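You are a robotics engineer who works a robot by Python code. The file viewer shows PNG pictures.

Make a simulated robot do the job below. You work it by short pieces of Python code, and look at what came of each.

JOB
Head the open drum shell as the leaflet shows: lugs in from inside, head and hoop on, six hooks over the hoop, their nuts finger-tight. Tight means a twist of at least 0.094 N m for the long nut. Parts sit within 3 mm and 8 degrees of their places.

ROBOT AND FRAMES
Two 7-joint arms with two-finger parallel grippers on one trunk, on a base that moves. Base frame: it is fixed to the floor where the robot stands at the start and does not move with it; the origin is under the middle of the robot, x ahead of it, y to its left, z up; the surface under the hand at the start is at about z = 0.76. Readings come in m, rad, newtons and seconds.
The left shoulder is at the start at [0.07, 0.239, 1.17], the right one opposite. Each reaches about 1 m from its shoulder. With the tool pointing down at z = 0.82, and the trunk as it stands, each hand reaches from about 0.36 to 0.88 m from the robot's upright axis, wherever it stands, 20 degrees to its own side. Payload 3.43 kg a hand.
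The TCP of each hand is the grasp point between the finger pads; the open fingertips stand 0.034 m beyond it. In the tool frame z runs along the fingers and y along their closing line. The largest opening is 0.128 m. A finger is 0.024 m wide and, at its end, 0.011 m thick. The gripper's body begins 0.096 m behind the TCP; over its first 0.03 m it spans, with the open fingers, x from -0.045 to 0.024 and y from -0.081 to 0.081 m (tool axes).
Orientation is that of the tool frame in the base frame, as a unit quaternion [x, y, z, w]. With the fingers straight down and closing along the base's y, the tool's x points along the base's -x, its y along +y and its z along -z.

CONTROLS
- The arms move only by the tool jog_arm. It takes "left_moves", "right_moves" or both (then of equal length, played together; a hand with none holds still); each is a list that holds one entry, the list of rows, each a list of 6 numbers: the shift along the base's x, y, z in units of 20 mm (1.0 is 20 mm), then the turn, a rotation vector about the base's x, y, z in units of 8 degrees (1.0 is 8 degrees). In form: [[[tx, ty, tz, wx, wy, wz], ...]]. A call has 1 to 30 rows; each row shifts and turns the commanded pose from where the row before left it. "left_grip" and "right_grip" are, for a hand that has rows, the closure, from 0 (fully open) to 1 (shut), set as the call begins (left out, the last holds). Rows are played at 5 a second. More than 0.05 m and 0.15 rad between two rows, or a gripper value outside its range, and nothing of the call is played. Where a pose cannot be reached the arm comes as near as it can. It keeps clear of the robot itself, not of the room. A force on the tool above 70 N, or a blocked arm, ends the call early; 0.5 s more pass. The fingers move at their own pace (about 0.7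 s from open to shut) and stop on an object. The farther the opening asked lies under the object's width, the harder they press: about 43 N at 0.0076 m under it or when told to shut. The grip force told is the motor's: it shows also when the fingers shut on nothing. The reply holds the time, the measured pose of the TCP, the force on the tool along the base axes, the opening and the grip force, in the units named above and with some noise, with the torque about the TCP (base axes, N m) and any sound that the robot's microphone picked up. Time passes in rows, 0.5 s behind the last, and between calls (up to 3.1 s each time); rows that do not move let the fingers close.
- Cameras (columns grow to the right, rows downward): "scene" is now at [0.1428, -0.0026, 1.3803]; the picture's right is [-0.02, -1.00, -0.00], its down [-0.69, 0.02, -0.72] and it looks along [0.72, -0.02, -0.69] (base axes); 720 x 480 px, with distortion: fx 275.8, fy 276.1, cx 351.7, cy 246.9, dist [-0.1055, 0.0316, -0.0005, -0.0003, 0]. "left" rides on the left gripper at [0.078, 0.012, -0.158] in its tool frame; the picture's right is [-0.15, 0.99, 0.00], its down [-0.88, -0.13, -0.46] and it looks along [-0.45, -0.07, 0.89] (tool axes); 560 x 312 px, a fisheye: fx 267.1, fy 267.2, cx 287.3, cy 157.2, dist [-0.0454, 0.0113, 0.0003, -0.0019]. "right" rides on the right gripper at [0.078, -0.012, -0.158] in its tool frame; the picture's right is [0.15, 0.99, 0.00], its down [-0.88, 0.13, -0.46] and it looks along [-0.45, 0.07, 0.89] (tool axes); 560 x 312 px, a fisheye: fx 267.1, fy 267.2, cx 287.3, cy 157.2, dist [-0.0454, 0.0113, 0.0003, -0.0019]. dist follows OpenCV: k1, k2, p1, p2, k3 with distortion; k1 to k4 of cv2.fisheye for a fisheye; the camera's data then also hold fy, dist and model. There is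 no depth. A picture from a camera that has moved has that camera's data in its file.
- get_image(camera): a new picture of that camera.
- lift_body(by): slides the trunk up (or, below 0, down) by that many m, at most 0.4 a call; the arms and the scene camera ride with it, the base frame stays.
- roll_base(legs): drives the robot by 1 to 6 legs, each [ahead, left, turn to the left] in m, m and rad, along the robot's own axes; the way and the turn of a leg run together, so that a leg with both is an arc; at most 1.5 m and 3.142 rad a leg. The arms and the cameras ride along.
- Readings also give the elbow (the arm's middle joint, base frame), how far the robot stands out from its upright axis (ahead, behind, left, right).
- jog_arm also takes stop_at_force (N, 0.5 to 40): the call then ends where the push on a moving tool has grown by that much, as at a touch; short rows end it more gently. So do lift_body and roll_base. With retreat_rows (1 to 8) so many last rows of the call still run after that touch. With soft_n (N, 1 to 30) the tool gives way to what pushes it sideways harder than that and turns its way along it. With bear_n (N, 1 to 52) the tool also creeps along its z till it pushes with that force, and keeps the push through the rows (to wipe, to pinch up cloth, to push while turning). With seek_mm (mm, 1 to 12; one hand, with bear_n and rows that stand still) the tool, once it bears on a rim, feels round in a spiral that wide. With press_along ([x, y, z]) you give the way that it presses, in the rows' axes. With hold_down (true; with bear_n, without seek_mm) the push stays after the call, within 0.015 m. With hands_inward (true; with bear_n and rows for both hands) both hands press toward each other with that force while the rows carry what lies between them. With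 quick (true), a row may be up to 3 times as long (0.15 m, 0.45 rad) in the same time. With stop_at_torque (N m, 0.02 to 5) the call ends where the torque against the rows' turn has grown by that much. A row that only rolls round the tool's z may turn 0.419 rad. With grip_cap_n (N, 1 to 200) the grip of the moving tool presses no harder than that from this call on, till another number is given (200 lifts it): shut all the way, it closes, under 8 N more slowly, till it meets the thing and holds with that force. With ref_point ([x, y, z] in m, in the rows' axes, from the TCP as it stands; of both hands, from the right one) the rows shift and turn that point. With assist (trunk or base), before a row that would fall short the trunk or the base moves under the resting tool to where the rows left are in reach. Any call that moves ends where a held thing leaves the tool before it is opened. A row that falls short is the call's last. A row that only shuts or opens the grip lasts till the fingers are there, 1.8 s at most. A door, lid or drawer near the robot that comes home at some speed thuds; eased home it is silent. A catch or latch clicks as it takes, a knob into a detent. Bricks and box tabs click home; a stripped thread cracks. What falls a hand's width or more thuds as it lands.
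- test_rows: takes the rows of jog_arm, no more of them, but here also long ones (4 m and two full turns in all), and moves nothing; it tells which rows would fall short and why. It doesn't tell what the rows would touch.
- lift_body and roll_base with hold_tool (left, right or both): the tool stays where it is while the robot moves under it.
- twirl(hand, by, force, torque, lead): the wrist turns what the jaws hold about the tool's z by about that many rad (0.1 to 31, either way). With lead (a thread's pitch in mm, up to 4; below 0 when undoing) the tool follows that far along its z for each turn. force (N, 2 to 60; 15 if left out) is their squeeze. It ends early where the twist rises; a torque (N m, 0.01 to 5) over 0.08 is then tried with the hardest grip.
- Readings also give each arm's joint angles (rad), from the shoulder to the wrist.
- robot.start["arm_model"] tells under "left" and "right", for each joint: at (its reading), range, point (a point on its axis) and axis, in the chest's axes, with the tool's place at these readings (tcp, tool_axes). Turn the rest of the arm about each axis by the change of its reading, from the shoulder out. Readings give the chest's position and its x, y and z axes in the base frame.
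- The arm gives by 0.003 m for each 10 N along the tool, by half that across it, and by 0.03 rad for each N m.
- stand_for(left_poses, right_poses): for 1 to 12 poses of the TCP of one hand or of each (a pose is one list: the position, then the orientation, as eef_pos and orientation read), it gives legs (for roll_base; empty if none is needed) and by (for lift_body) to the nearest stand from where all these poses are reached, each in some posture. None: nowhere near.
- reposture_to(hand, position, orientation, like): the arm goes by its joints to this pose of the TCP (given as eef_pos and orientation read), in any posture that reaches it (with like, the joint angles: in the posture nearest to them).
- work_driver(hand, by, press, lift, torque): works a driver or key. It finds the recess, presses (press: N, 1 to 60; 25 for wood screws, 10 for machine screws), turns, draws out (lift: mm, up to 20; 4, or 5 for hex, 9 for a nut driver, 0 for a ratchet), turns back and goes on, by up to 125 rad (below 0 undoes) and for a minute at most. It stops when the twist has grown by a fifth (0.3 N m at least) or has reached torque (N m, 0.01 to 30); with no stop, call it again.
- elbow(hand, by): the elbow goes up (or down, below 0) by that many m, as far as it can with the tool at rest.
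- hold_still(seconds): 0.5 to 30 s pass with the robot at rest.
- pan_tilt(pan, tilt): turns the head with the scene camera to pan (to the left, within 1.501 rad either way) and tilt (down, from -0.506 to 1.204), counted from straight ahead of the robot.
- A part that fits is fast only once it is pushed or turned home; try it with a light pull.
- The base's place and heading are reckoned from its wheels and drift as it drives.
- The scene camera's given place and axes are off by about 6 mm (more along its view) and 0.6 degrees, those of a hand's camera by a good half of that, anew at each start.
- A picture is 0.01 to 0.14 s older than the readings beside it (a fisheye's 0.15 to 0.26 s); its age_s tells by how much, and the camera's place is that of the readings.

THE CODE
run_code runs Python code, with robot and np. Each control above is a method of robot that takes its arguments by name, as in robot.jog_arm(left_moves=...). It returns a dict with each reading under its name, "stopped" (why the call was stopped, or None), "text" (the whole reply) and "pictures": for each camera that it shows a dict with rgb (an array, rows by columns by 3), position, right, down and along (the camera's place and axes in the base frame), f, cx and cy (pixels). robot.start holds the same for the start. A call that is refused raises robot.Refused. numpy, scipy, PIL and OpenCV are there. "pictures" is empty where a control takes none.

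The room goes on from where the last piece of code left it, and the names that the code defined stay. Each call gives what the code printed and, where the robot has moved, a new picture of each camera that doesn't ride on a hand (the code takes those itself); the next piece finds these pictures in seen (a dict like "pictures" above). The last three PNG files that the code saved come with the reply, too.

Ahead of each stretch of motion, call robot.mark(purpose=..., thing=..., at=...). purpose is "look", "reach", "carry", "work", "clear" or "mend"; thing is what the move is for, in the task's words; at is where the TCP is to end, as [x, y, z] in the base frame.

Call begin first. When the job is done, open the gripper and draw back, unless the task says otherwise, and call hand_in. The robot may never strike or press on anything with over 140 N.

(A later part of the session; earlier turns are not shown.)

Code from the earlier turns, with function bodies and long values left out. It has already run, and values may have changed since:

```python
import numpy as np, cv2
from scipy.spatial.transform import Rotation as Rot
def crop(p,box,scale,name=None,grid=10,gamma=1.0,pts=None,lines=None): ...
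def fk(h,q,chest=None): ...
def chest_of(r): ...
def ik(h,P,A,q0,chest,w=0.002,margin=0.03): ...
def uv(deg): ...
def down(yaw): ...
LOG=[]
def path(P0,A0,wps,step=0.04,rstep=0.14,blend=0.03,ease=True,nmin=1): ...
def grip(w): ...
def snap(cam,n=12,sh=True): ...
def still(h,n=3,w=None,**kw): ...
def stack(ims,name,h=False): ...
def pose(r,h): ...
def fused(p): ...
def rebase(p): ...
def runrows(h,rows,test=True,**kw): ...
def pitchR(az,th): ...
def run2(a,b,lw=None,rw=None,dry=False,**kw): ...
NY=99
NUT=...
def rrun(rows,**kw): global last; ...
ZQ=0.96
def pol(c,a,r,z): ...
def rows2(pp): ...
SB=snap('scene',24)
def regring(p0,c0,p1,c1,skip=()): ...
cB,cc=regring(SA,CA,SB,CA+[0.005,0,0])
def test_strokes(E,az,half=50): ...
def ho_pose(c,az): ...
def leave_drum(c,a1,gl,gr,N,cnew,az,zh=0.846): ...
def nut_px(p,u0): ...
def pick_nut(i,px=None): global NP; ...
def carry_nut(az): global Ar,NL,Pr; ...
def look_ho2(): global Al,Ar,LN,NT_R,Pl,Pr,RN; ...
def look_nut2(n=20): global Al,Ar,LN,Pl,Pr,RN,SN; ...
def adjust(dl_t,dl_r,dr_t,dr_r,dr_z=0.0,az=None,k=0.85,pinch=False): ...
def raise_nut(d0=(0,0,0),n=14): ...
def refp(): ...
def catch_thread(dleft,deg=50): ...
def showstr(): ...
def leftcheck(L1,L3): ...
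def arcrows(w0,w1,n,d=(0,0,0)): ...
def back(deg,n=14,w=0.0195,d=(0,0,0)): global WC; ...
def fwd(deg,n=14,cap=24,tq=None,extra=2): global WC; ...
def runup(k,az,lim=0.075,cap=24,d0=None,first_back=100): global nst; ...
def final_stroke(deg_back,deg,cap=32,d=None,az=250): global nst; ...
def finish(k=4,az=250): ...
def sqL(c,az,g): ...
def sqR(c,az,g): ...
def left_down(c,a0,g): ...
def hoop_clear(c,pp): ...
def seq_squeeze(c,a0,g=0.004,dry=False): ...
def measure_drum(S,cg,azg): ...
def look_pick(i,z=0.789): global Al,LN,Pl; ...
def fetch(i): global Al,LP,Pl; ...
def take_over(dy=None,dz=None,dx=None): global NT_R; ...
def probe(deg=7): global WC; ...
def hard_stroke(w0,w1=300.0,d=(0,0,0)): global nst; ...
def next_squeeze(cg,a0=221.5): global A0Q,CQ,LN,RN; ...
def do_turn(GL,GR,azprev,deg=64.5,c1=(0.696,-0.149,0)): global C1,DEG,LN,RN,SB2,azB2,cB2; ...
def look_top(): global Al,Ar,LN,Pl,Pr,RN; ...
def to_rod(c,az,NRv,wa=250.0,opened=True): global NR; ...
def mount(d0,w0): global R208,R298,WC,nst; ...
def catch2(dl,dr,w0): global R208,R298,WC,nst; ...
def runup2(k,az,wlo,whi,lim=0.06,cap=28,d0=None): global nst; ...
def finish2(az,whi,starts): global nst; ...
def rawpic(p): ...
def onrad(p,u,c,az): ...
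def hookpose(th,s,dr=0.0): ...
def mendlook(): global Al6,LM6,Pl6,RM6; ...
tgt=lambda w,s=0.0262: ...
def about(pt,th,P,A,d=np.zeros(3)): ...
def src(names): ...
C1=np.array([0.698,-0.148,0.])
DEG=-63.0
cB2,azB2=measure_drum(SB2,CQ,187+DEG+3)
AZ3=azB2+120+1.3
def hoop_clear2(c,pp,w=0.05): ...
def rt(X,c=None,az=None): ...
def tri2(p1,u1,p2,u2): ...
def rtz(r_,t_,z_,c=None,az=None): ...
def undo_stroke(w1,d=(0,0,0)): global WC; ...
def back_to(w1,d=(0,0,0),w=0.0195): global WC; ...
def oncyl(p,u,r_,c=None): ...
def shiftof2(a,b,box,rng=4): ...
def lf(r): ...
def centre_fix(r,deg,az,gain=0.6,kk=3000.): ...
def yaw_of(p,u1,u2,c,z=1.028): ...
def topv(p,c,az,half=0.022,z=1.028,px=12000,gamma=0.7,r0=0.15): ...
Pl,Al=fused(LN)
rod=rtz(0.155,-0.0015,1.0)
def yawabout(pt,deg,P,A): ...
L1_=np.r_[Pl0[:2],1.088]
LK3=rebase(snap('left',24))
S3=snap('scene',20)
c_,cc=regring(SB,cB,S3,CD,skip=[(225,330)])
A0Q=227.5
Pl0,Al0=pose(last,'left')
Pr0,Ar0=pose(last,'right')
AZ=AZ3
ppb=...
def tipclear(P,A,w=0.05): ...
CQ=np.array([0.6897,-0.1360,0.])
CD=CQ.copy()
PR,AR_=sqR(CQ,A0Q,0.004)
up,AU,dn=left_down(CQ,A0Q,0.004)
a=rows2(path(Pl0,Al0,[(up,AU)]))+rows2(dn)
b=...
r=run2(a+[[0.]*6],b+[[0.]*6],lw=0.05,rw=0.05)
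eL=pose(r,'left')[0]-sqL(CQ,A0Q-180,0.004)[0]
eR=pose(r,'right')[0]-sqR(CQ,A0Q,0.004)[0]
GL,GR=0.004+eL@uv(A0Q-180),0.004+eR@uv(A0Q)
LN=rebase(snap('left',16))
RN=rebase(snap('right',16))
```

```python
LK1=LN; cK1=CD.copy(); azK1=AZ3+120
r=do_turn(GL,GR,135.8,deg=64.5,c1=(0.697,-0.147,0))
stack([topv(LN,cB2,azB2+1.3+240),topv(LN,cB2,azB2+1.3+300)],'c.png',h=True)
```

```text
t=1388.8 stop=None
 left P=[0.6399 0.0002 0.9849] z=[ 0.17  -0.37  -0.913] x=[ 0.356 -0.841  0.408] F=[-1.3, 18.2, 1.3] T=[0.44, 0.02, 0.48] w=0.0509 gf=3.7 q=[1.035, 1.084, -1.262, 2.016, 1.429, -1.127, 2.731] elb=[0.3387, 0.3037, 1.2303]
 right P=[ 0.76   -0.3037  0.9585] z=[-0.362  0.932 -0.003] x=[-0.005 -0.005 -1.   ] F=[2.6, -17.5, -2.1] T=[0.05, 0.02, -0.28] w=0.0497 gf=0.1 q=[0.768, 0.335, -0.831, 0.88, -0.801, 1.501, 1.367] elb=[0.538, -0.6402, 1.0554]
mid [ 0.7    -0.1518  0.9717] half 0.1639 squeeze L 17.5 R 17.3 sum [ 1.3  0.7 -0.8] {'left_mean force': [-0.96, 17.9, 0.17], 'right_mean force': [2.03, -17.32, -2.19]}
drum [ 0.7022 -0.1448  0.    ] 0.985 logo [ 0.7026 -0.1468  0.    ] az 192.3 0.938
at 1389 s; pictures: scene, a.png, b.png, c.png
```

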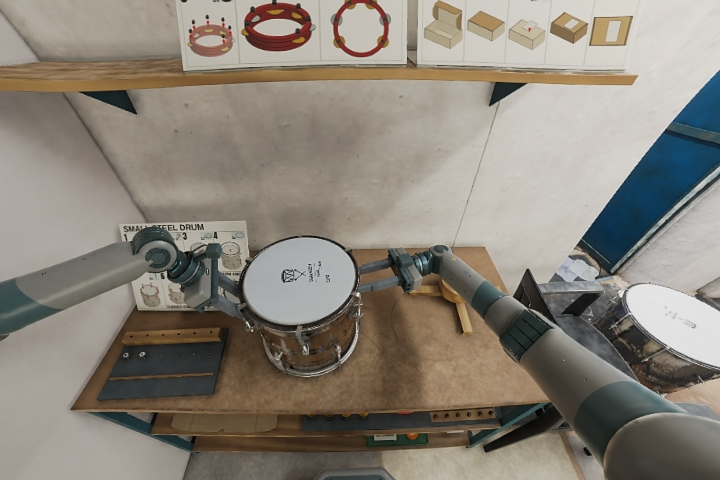

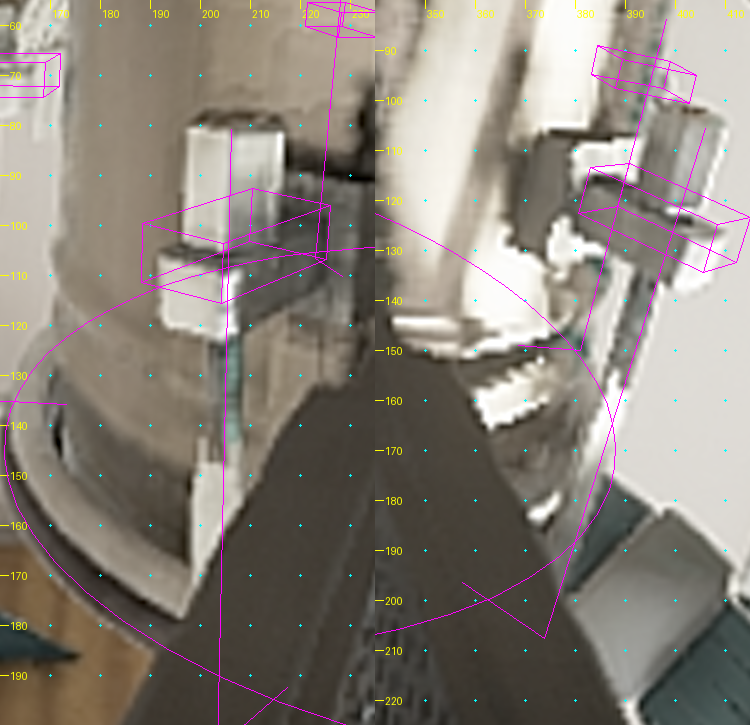

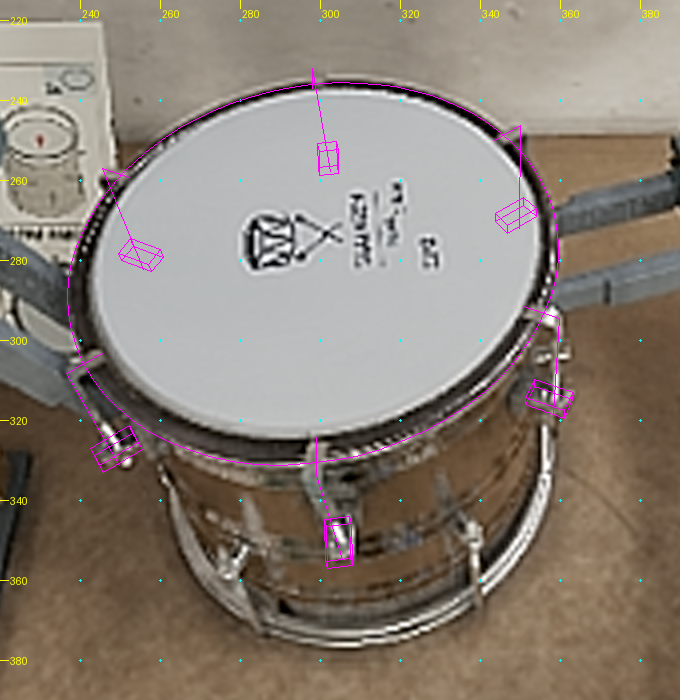

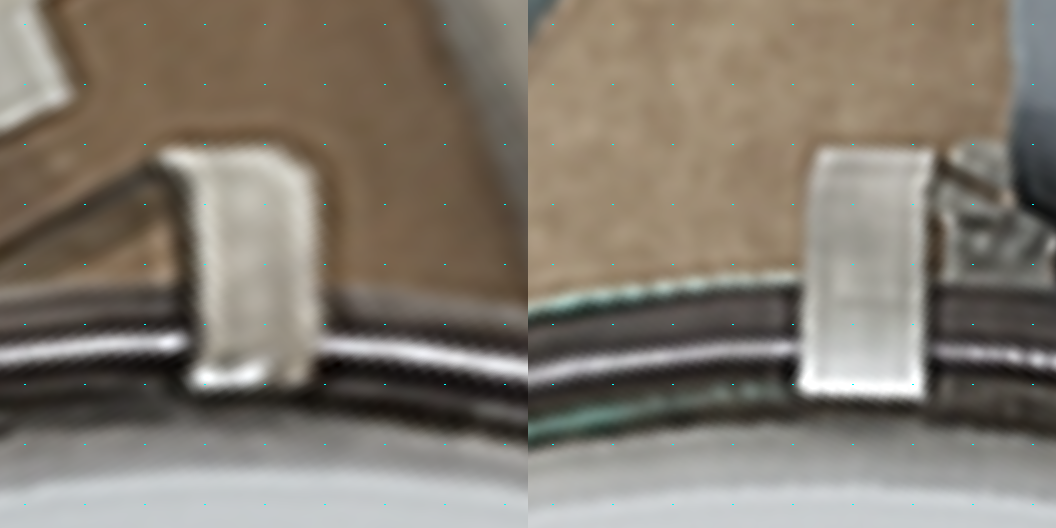

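```python
CD=cB2.copy(); AZ=azB2+1.3; a1=A0Q+DEG
def fing_clear(P,A,w=0.05):
    pts=np.array([P+A@[x,y,s] for x in(-.012,0,.012) for y in(-w/2-.011,-w/2,w/2,w/2+.011) for s in np.linspace(-0.09,0.034,16)])
    d=[]
    for i in range(6):
        hd=np.linalg.norm((pts-pol(CD,AZ+60*i,0.157,0))[:,:2],axis=1)-0.011; d.append(np.hypot(np.maximum(hd,0),np.maximum(pts[:,2]-1.03,0)).min())
    return min(d)
def resqueeze(c1,a1,c,a0,gl=-0.007,gr=-0.008):
    PL,AL=sqL(c1,a1-180,gl); PR,AR_=sqR(c1,a1,gr); PL2,AL2=sqL(c,a0-180,0.004); PR2,AR2=sqR(c,a0,0.004)
    azs=np.linspace(a1-4,a0+6,4)
    wl=[(PL+0.03*uv(a1-180),AL)]+[(pol(c,a-180,0.203,0.995),pitchR(a-180,107)) for a in azs]+[(PL2+0.02*uv(a0-180),AL2),(PL2,AL2)]
    wr=[(PR+0.035*uv(a1),AR_)]+[(pol(c,a,0.221,ZQ),pitchR(a+180,0)) for a in azs]+[(PR2+0.02*uv(a0),AR2),(PR2,AR2)]
    pl=path(PL,AL,wl,blend=0.02,step=0.025); pr=path(PR,AR_,wr,blend=0.02,step=0.025)
    n=max(len(pl),len(pr))-1
    pl=path(PL,AL,wl,blend=0.02,step=0.025,nmin=n); pr=path(PR,AR_,wr,blend=0.02,step=0.025,nmin=n)
    return pl,pr
CQ2=cB2+[0.0005,0,0]; A02=222.5
pl,pr=resqueeze(C1,a1,CQ2,A02)
print(np.round([fing_clear(P,A) for P,A in pl],3)); print(hoop_clear2(CD,pl)); print(np.round([fing_clear(P,A) for P,A in pr],3))
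a=rows2(pl); b=rows2(pr); run2(a,b,dry=True)
```

```text
[0.005 0.005 0.012 0.032 0.049 0.034 0.021 0.015 0.013 0.022 0.014 0.015 0.023 0.034 0.036 0.029 0.029]
[0.0017 0.0116 0.0284 0.0395 0.0434 0.043  0.0439 0.044  0.0432 0.0438 0.0443 0.0435 0.0437 0.0421 0.0345 0.0206 0.0119]
[0.017 0.016 0.021 0.038 0.053 0.037 0.026 0.02  0.018 0.025 0.019 0.02  0.028 0.037 0.037 0.03  0.029]
16 every row is in reach
at 1389 s; pictures: scene
```

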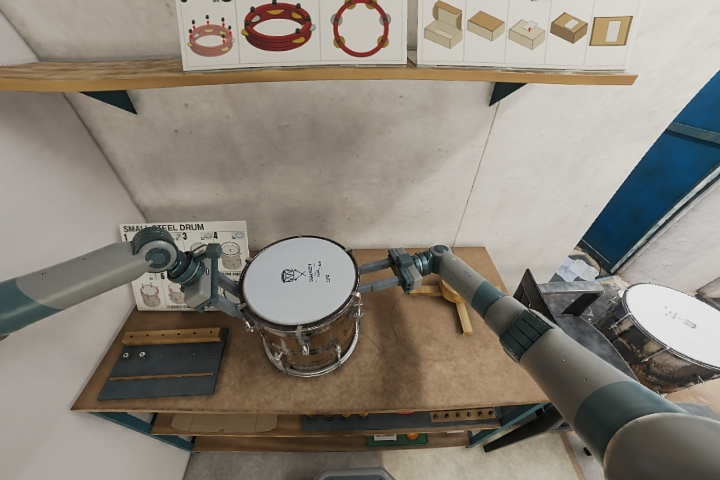

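```python
CQ=CQ2; A0Q=A02
robot.mark(purpose='reach',thing='drum shell',at=[float(v) for v in pr[-1][0]])
r=run2(a+[[0.]*6],b+[[0.]*6])
eL=pose(r,'left')[0]-sqL(CQ,A0Q-180,0.004)[0]; eR=pose(r,'right')[0]-sqR(CQ,A0Q,0.004)[0]; print(eL,eR)
GL,GR=0.004+eL@uv(A0Q-180),0.004+eR@uv(A0Q); print(GL,GR)
LN=rebase(snap('left',20)); RN=rebase(snap('right',16)); S3=snap('scene',16)
print(measure_drum(S3,CD,192.3))
stack([crop(LN,(120,40,440,200),3,grid=50,gamma=0.8),crop(RN,(120,50,440,220),3,grid=50,gamma=0.8)],'a.png')
stack([topv(LN,CD,AZ+180),topv(LN,CD,AZ+240)],'b.png',h=True)
```

```text
t=1392.6 stop=None
 left P=[ 0.822  -0.0372  0.9839] z=[-0.314 -0.287 -0.905] x=[-0.67  -0.609  0.425] F=[0.3, -0.8, 0.5] T=[0.03, 0.01, 0.01] w=0.0501 gf=0.1 q=[1.299, 0.372, -1.311, 0.761, 1.653, -1.724, 1.019] elb=[0.5593, 0.0881, 1.2352]
 right P=[ 0.5751 -0.2618  0.9605] z=[ 0.736  0.677 -0.004] x=[-0.004 -0.002 -1.   ] F=[0.4, 0.5, 0.1] T=[0.04, 0.01, -0.01] w=0.0507 gf=0.0 q=[0.033, 0.508, -1.019, 2.133, -1.025, -0.483, 1.283] elb=[0.2708, -0.7341, 0.9505]
[ 0.0007 -0.001  -0.0019] [-0.0025 -0.0024  0.0005]
0.0038093658961819033 0.007435219624655872
drum [ 0.7018 -0.145   0.    ] 0.985 logo [ 0.7023 -0.1471  0.    ] az 192.4 0.945
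(array([ 0.7018, -0.145 ,  0.    ]), np.float64(192.36380455927525))
at 1393 s; pictures: scene, a.png, b.png
```

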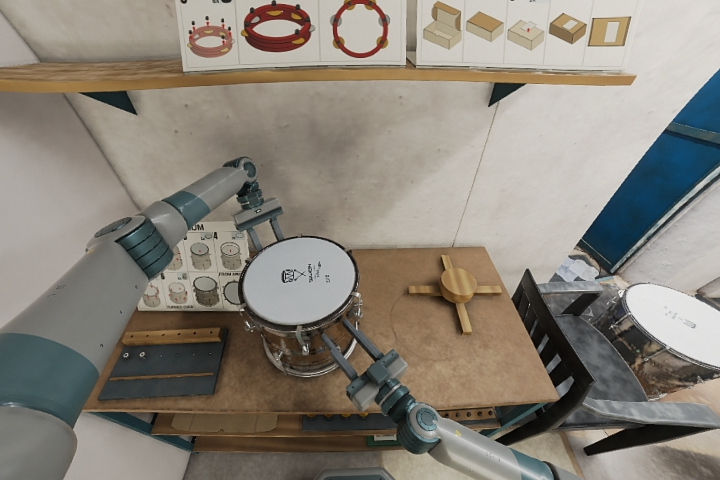

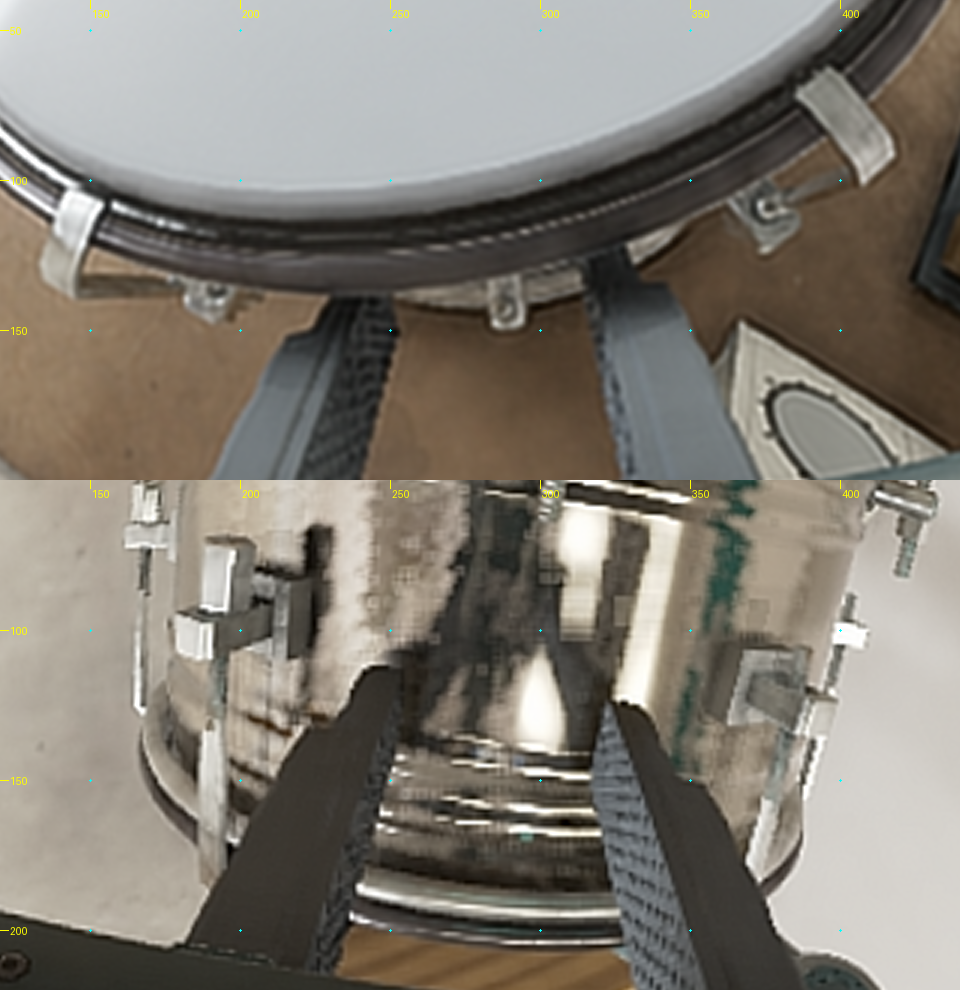

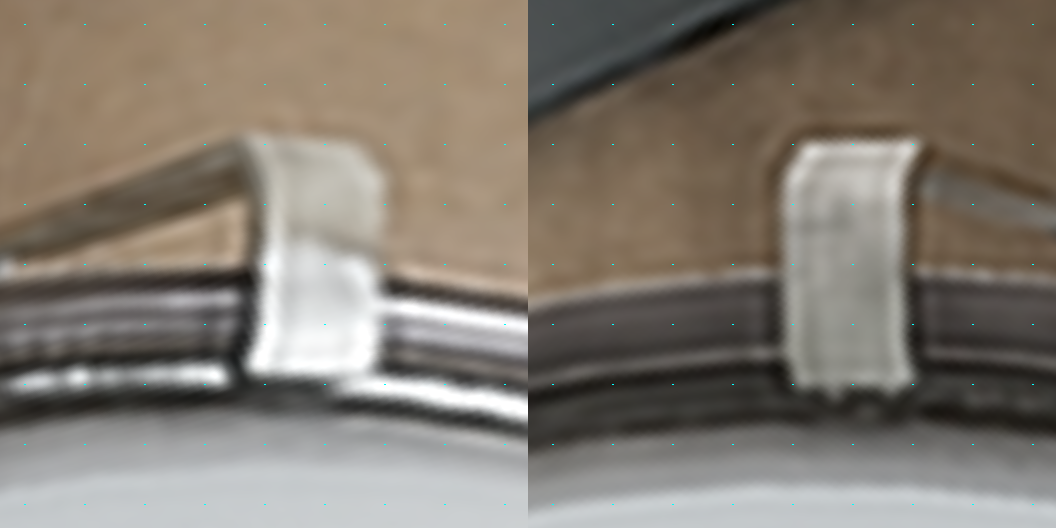

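```python
LK2=LN
r=do_turn(GL,GR,192.3,deg=62.0,c1=(0.696,-0.149,0))
stack([topv(LN,cB2,azB2+1.3+180),topv(LN,cB2,azB2+1.3+240)],'c.png',h=True)
```

```text
t=1397.3 stop=None
 left P=[0.6597 0.0059 0.9849] z=[ 0.114 -0.385 -0.916] x=[ 0.251 -0.881  0.402] F=[1.1, 21.6, 0.1] T=[0.56, 0.0, 0.67] w=0.0509 gf=3.5 q=[1.03, 1.035, -1.22, 1.906, 1.504, -1.192, 2.527] elb=[0.3578, 0.2956, 1.221]
 right P=[ 0.7404 -0.311   0.9583] z=[-0.235  0.972 -0.001] x=[ 0.001 -0.001 -1.   ] F=[1.2, -21.2, 0.7] T=[0.23, -0.04, -0.41] w=0.0501 gf=0.1 q=[0.686, 0.473, -0.913, 1.145, -0.689, 1.234, 1.368] elb=[0.5016, -0.6969, 1.0459]
mid [ 0.7    -0.1525  0.9716] half 0.1640 squeeze L 20.6 R 20.7 sum [2.3 0.4 0.8] {'left_mean force': [-0.5, 20.75, 0.0], 'right_mean force': [1.55, -21.91, 0.67]}
drum [ 0.7091 -0.1442  0.    ] 0.978 logo [ 0.7102 -0.1456  0.    ] az 247.6 0.935
at 1397 s; pictures: scene, a.png, b.png, c.png
```

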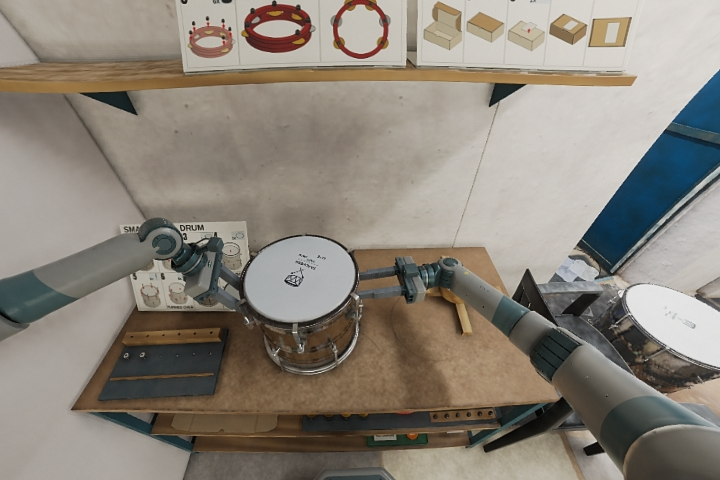

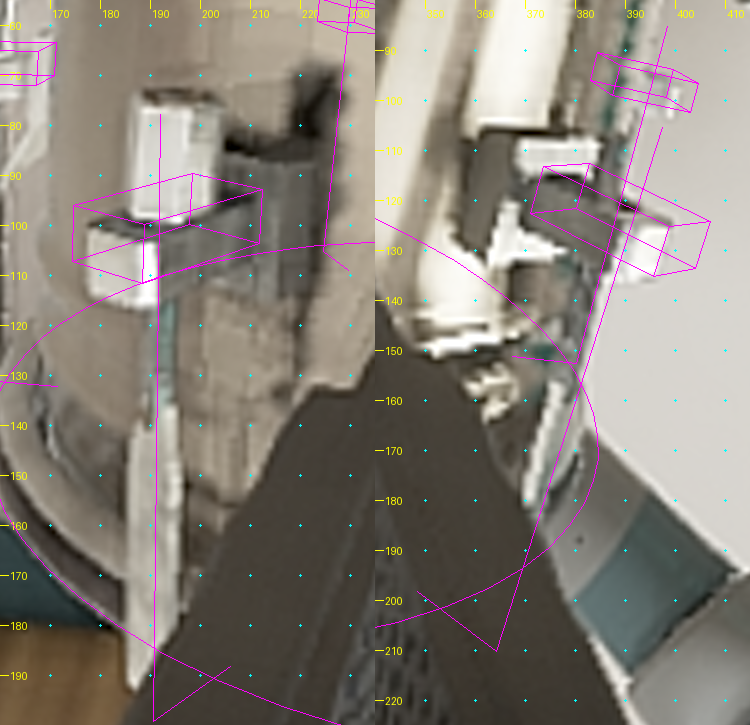

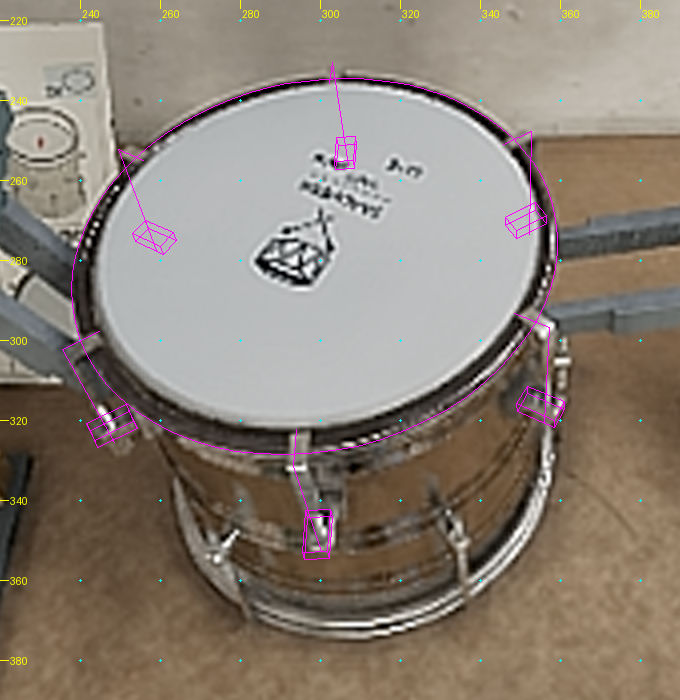

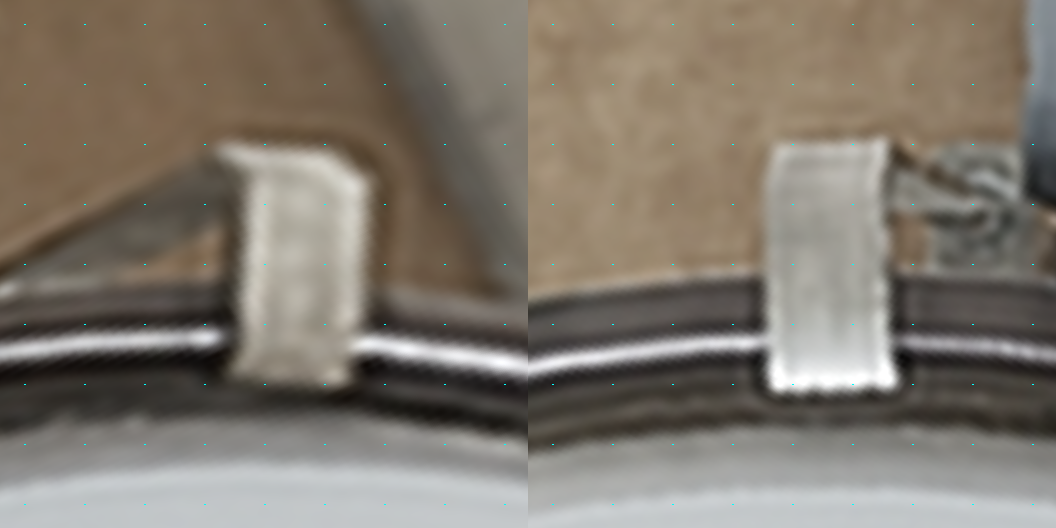

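```python
LK2b=LN
CD=cB2.copy(); AZ5=azB2+1.3; AZ=AZ5; WA=250.0
for a0 in (221,223,225):
    up,AU,dn=left_down(CD,a0,0.004)
    pp=[pose(last,'left'),(pol(CD,104,0.2,1.09),pitchR(104,102)),(pol(CD,70,0.19,1.09),pitchR(70,102))]+dn[::2]+[dn[-1]]
    print(a0,robot.test_rows(left_moves=[rows2(pp)])['text'])
print(NUT[4],NUT[5],NY)
```

```text
221 every row is in reach
223 every row is in reach
225 every row is in reach
[0.562  0.3398 0.791 ] [0.5545 0.3903 0.791 ] 99
at 1397 s; pictures: scene
```

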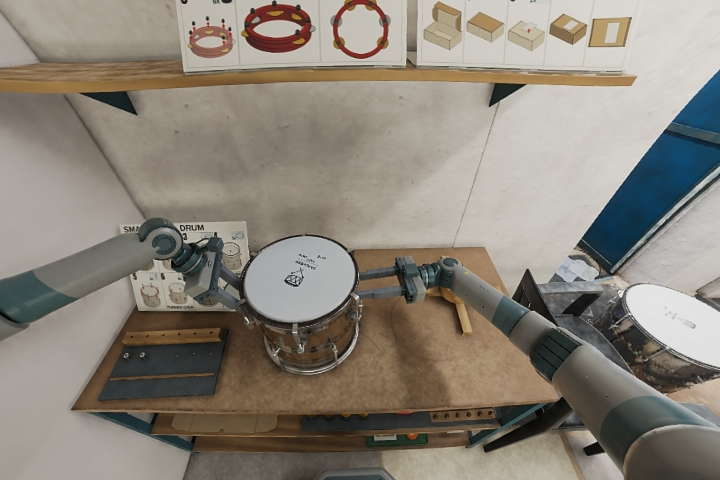

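```python
for r_ in LOG:
    P,A=pose(r_,'left')
    if r_['clock']>700 and P[2]<0.86: print('%.0f'%r_['clock'],np.round(P,3),r_['left_elbow'],r_['left_joint angles'],r_['stands out'] if 'stands out' in r_ else '')
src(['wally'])
ch=chest_of(last)
q=np.array([r_['left_joint angles'] for r_ in LOG if r_['clock']>700 and pose(r_,'left')[0][2]<0.86][-1])
for i in (3,4,5):
    o=ik('left',np.r_[NUT[i][:2],0.814],down(NY),q,ch); qq=o[0]; P_,A_,pts,_=fk('left',qq,ch); print(i,np.round(qq,2),np.round(pts,3).tolist())
```

```text
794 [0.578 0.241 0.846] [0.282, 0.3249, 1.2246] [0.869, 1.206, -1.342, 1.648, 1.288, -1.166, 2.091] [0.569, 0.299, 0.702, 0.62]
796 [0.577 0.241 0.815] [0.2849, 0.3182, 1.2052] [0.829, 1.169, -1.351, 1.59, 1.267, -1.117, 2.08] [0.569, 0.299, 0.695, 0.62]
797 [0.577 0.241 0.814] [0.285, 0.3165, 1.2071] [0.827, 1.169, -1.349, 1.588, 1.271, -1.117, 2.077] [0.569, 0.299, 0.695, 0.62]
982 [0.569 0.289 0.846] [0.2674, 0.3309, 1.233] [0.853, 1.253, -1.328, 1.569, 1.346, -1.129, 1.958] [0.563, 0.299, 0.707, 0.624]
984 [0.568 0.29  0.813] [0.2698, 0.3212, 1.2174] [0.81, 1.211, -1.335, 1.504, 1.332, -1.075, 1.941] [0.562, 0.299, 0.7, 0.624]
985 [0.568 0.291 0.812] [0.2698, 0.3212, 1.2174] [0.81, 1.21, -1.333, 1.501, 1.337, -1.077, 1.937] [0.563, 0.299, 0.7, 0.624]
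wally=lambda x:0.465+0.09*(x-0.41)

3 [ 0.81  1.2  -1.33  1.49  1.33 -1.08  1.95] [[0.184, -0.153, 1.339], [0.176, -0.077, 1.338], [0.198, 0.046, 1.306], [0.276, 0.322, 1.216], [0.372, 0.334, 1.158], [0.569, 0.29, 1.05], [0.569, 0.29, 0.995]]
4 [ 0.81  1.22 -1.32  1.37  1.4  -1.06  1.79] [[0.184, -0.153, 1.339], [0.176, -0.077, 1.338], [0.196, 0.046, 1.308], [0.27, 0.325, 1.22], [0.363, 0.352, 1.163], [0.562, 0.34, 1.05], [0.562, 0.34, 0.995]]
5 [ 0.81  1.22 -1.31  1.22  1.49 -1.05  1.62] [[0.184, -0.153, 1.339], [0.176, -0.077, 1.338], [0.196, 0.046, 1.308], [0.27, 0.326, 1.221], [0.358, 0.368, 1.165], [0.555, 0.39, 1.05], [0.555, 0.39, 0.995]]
at 1397 s; pictures: none, as the robot has not moved
```

```python
r=leave_drum(C1,A0Q+DEG,-0.007,-0.008,NUT[4]+[.0009,.0003,0],CD,WA)
look_pick(4)
SB3=snap('scene',24); cB3,azB3=measure_drum(SB3,CD,247.6)
RK=rebase(snap('right',16)); crop(RK,(130,60,440,230),3.5,name='a.png',grid=20,gamma=0.8)
```

```text
t=1400.6 stop=None
 left P=[0.5611 0.3401 0.8463] z=[-0.002 -0.009 -1.   ] x=[ 0.152 -0.988  0.008] F=[-0.7, 0.7, -0.1] T=[-0.02, 0.02, 0.01] w=0.0296 gf=0.1 q=[0.881, 1.272, -1.365, 1.436, 1.436, -1.094, 1.799] elb=[0.2594, 0.3311, 1.2421]
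 right P=[ 0.6288 -0.3678  0.9097] z=[ 0.337  0.941 -0.006] x=[ 0.001 -0.006 -1.   ] F=[-0.4, -0.1, -0.9] T=[0.03, 0.03, 0.02] w=0.0298 gf=0.1 q=[0.065, 0.693, -0.672, 1.798, -0.681, 0.483, 1.215] elb=[0.2993, -0.8063, 0.9933]
left [0.5616 0.3405 0.8459]
[283.4291 122.7426] [0.5608 0.3392 0.789 ]
drum [ 0.7044 -0.1447  0.    ] 0.978 logo [ 0.7056 -0.1462  0.    ] az 246.2 0.944
at 1401 s; pictures: scene, b.png, a.png
```

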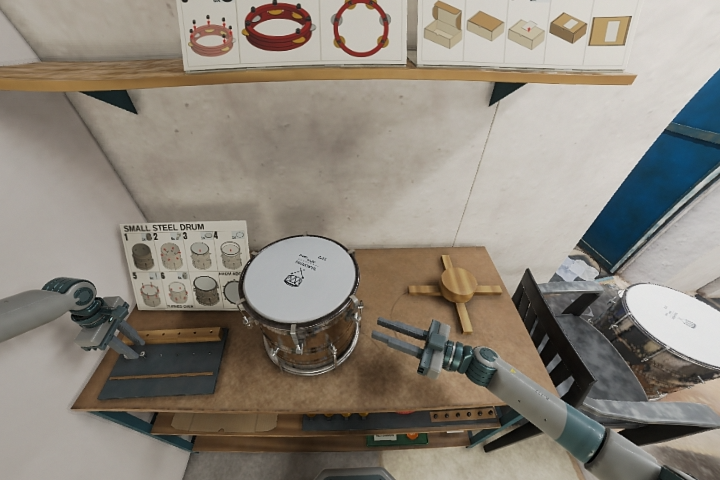

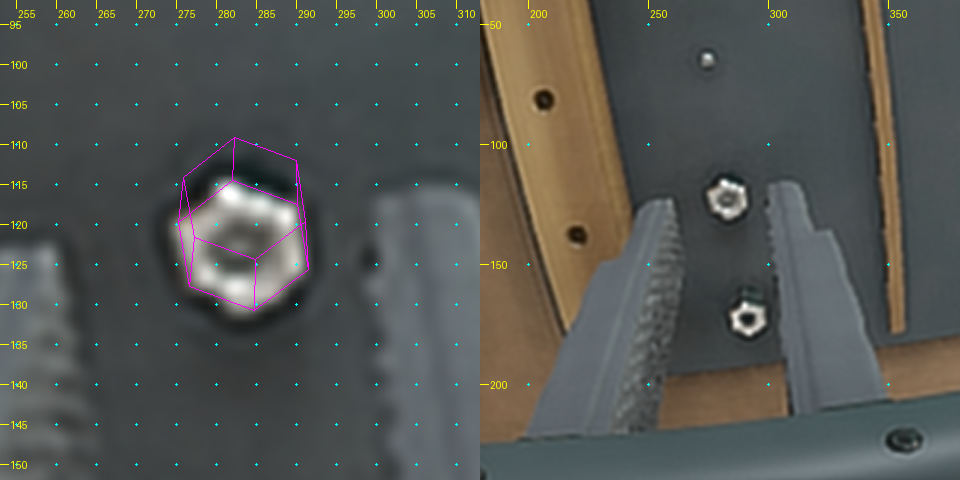

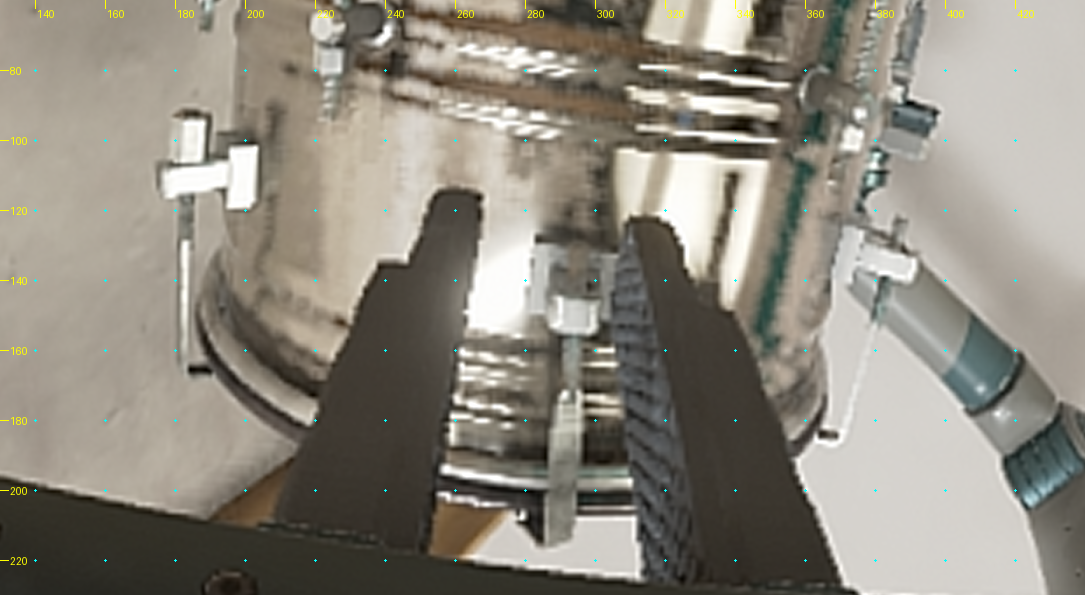

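```python
CD=cB3.copy(); AZ5=azB3+1.3; AZ=AZ5; AZD=azB3
LPK=LN
r=fetch(4)
```

```text
px [283.4291 122.7426] nut [0.5608 0.3392 0.789 ]
move [-0.0008 -0.0012 -0.0319]
t=1402.3 stop=None
 left P=[0.5616 0.3391 0.8147] z=[-0.002 -0.009 -1.   ] x=[ 0.152 -0.988  0.008] F=[0.2, 0.5, 0.1] T=[0.03, 0.0, 0.0] w=0.0296 gf=0.1 q=[0.84, 1.229, -1.37, 1.379, 1.428, -1.044, 1.785] elb=[0.2694, 0.3255, 1.2268]
t=1403.7 stop=None
 left P=[0.5616 0.3386 0.8151] z=[ 0.001 -0.008 -1.   ] x=[ 0.152 -0.988  0.008] F=[0.4, -1.2, -0.7] T=[0.0, 0.0, -0.01] w=0.0123 gf=22.2 q=[0.838, 1.232, -1.37, 1.384, 1.422, -1.04, 1.791] elb=[0.2688, 0.3263, 1.2272]
[0.5617 0.3389 0.8148]
nut top in left tool [-0.0007  0.0009  0.0258]
t=1412.0 stop=None
 left P=[ 0.6388 -0.3475  0.957 ] z=[-0.001  0.002 -1.   ] x=[-0.339 -0.941 -0.001] F=[0.5, 0.7, 1.5] T=[-0.02, -0.03, 0.01] w=0.0123 gf=22.6 q=[1.22, 0.133, -1.534, 1.733, 1.223, -1.616, 2.712] elb=[0.575, -0.0148, 1.1885]
target [ 0.637  -0.3447  0.9579]
nut top in right tool [-0.0217 -0.0012  0.0266] finger gap 0.001445511280126155
at 1412 s; pictures: scene, a.png, b.png
```

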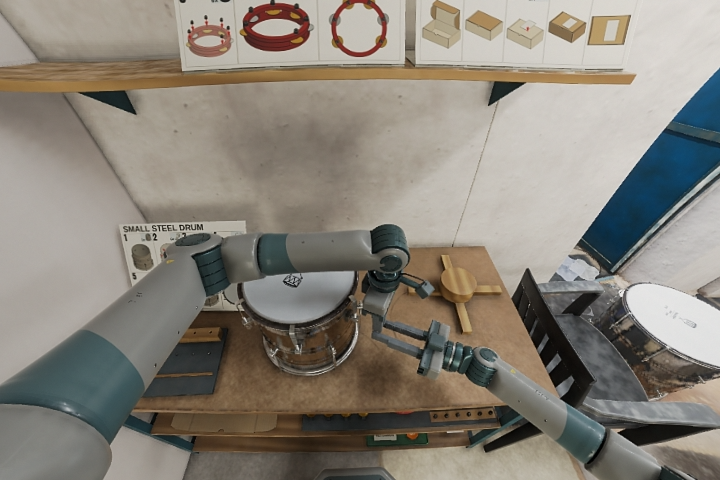

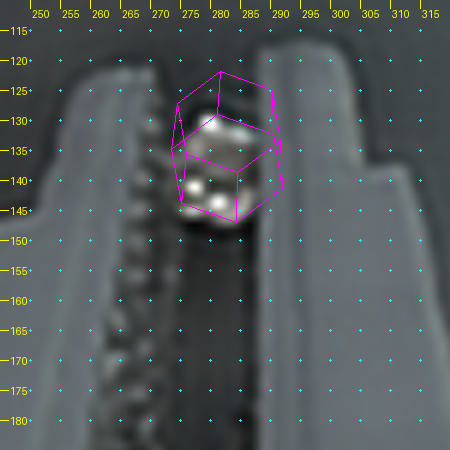

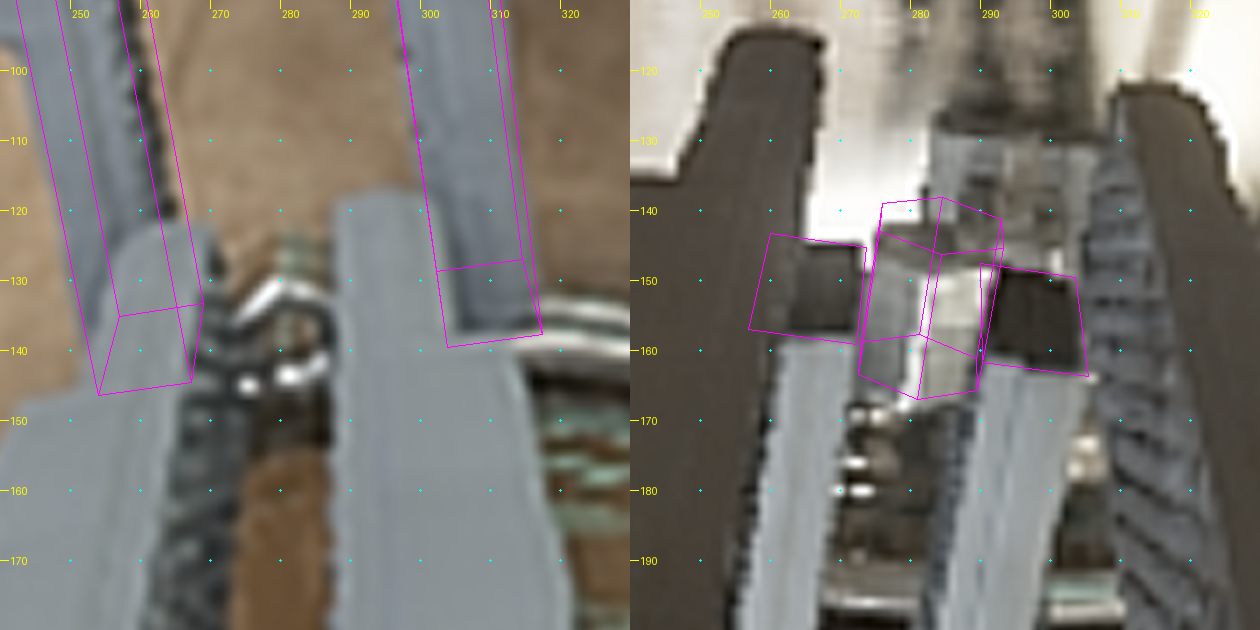

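```python
r=take_over(dy=-0.0014,dx=-0.0006,dz=0.0003)
import shutil; shutil.copy('b.png','a.png')
ok=0.0113<r['right_gripper_width']<0.0135 and np.linalg.norm(r['right_ft_force'])<6
print(ok)
if ok:
    r=still('left',2,w=0.03); NR=np.array([-0.023,0,0.0255]); look_top()
```

```text
shift [ 0.0014 -0.0002  0.0006]
t=1412.4 wa 250.3 nut [ 0.6361 -0.3467  0.9321] w 0.0298 gf 0 twist -0.016 F [-0.7, -0.2, -3.3] leftF [0.5, 1.6, 3.4] leftTz 0.02 q6 0.48  
t=1414.5 wa 250.0 nut [ 0.6389 -0.3461  0.9331] w 0.0123 gf 24 twist -0.021 F [0.34, -1.2, -1.29] leftF [-0.28, 0.93, 4.66] leftTz -0.03 q6 0.47  
nut top in right tool [-0.0221  0.0015  0.0257] finger gap 0.0018850668644936341
True
t=1416.9 stop=None
 left P=[ 0.6386 -0.3449  0.9594] z=[-0.003  0.005 -1.   ] x=[-0.339 -0.941 -0.003] F=[0.2, -0.2, 0.3] T=[0.0, -0.03, 0.02] w=0.0301 gf=0.1 q=[1.223, 0.136, -1.531, 1.738, 1.23, -1.623, 2.71] elb=[0.5761, -0.01, 1.1914]
at 1417 s; pictures: scene, a.png, b.png
```

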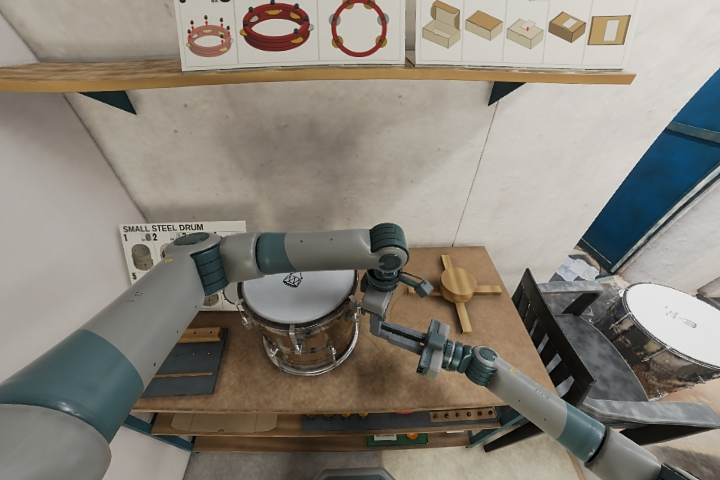

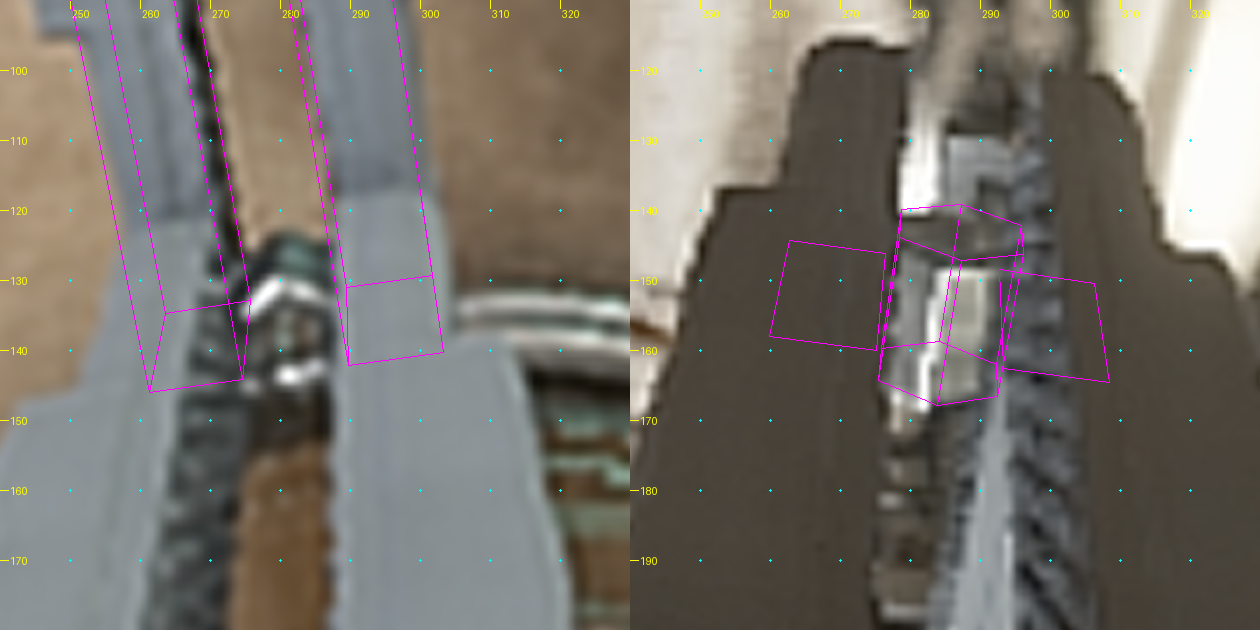

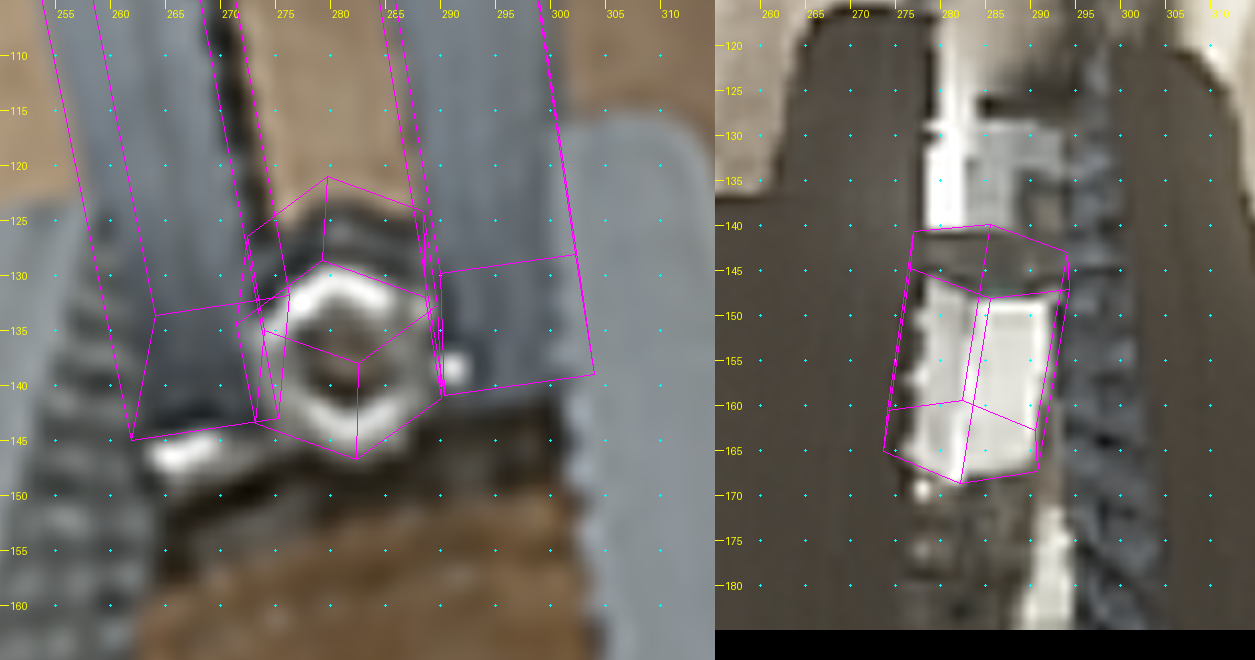

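```python
r=to_rod(CD,AZD,[-0.023,0,0.0255],wa=WA); look_nut2()
AZ3=AZ5; A3=AZ5; eo=uv(A3)
```

```text
aim [ 0.6451 -0.2893  0.9165] [ 0.6412 -0.2966  1.0385]
t=1419.6 stop=None
 left P=[ 0.6403 -0.2969  1.0357] z=[ 0.006 -0.001 -1.   ] x=[-0.346 -0.938 -0.001] F=[-0.1, -0.1, 0.3] T=[0.0, 0.0, -0.01] w=0.0301 gf=0.0 q=[1.318, 0.248, -1.44, 1.876, 1.347, -1.703, 2.71] elb=[0.5791, 0.0381, 1.233]
 right P=[ 0.6359 -0.3129  0.8934] z=[0.347 0.938 0.004] x=[ 0.001  0.004 -1.   ] F=[-0.1, 0.2, -0.7] T=[0.0, -0.02, -0.02] w=0.0123 gf=24.3 q=[0.124, 0.583, -0.754, 1.738, -0.719, 0.419, 1.199] elb=[0.3137, -0.763, 0.969]
nut top [ 0.6449 -0.2888  0.9168] r 0.1559 az 247.54 left [ 0.6401 -0.2963  1.0354]
at 1420 s; pictures: scene, b.png
```

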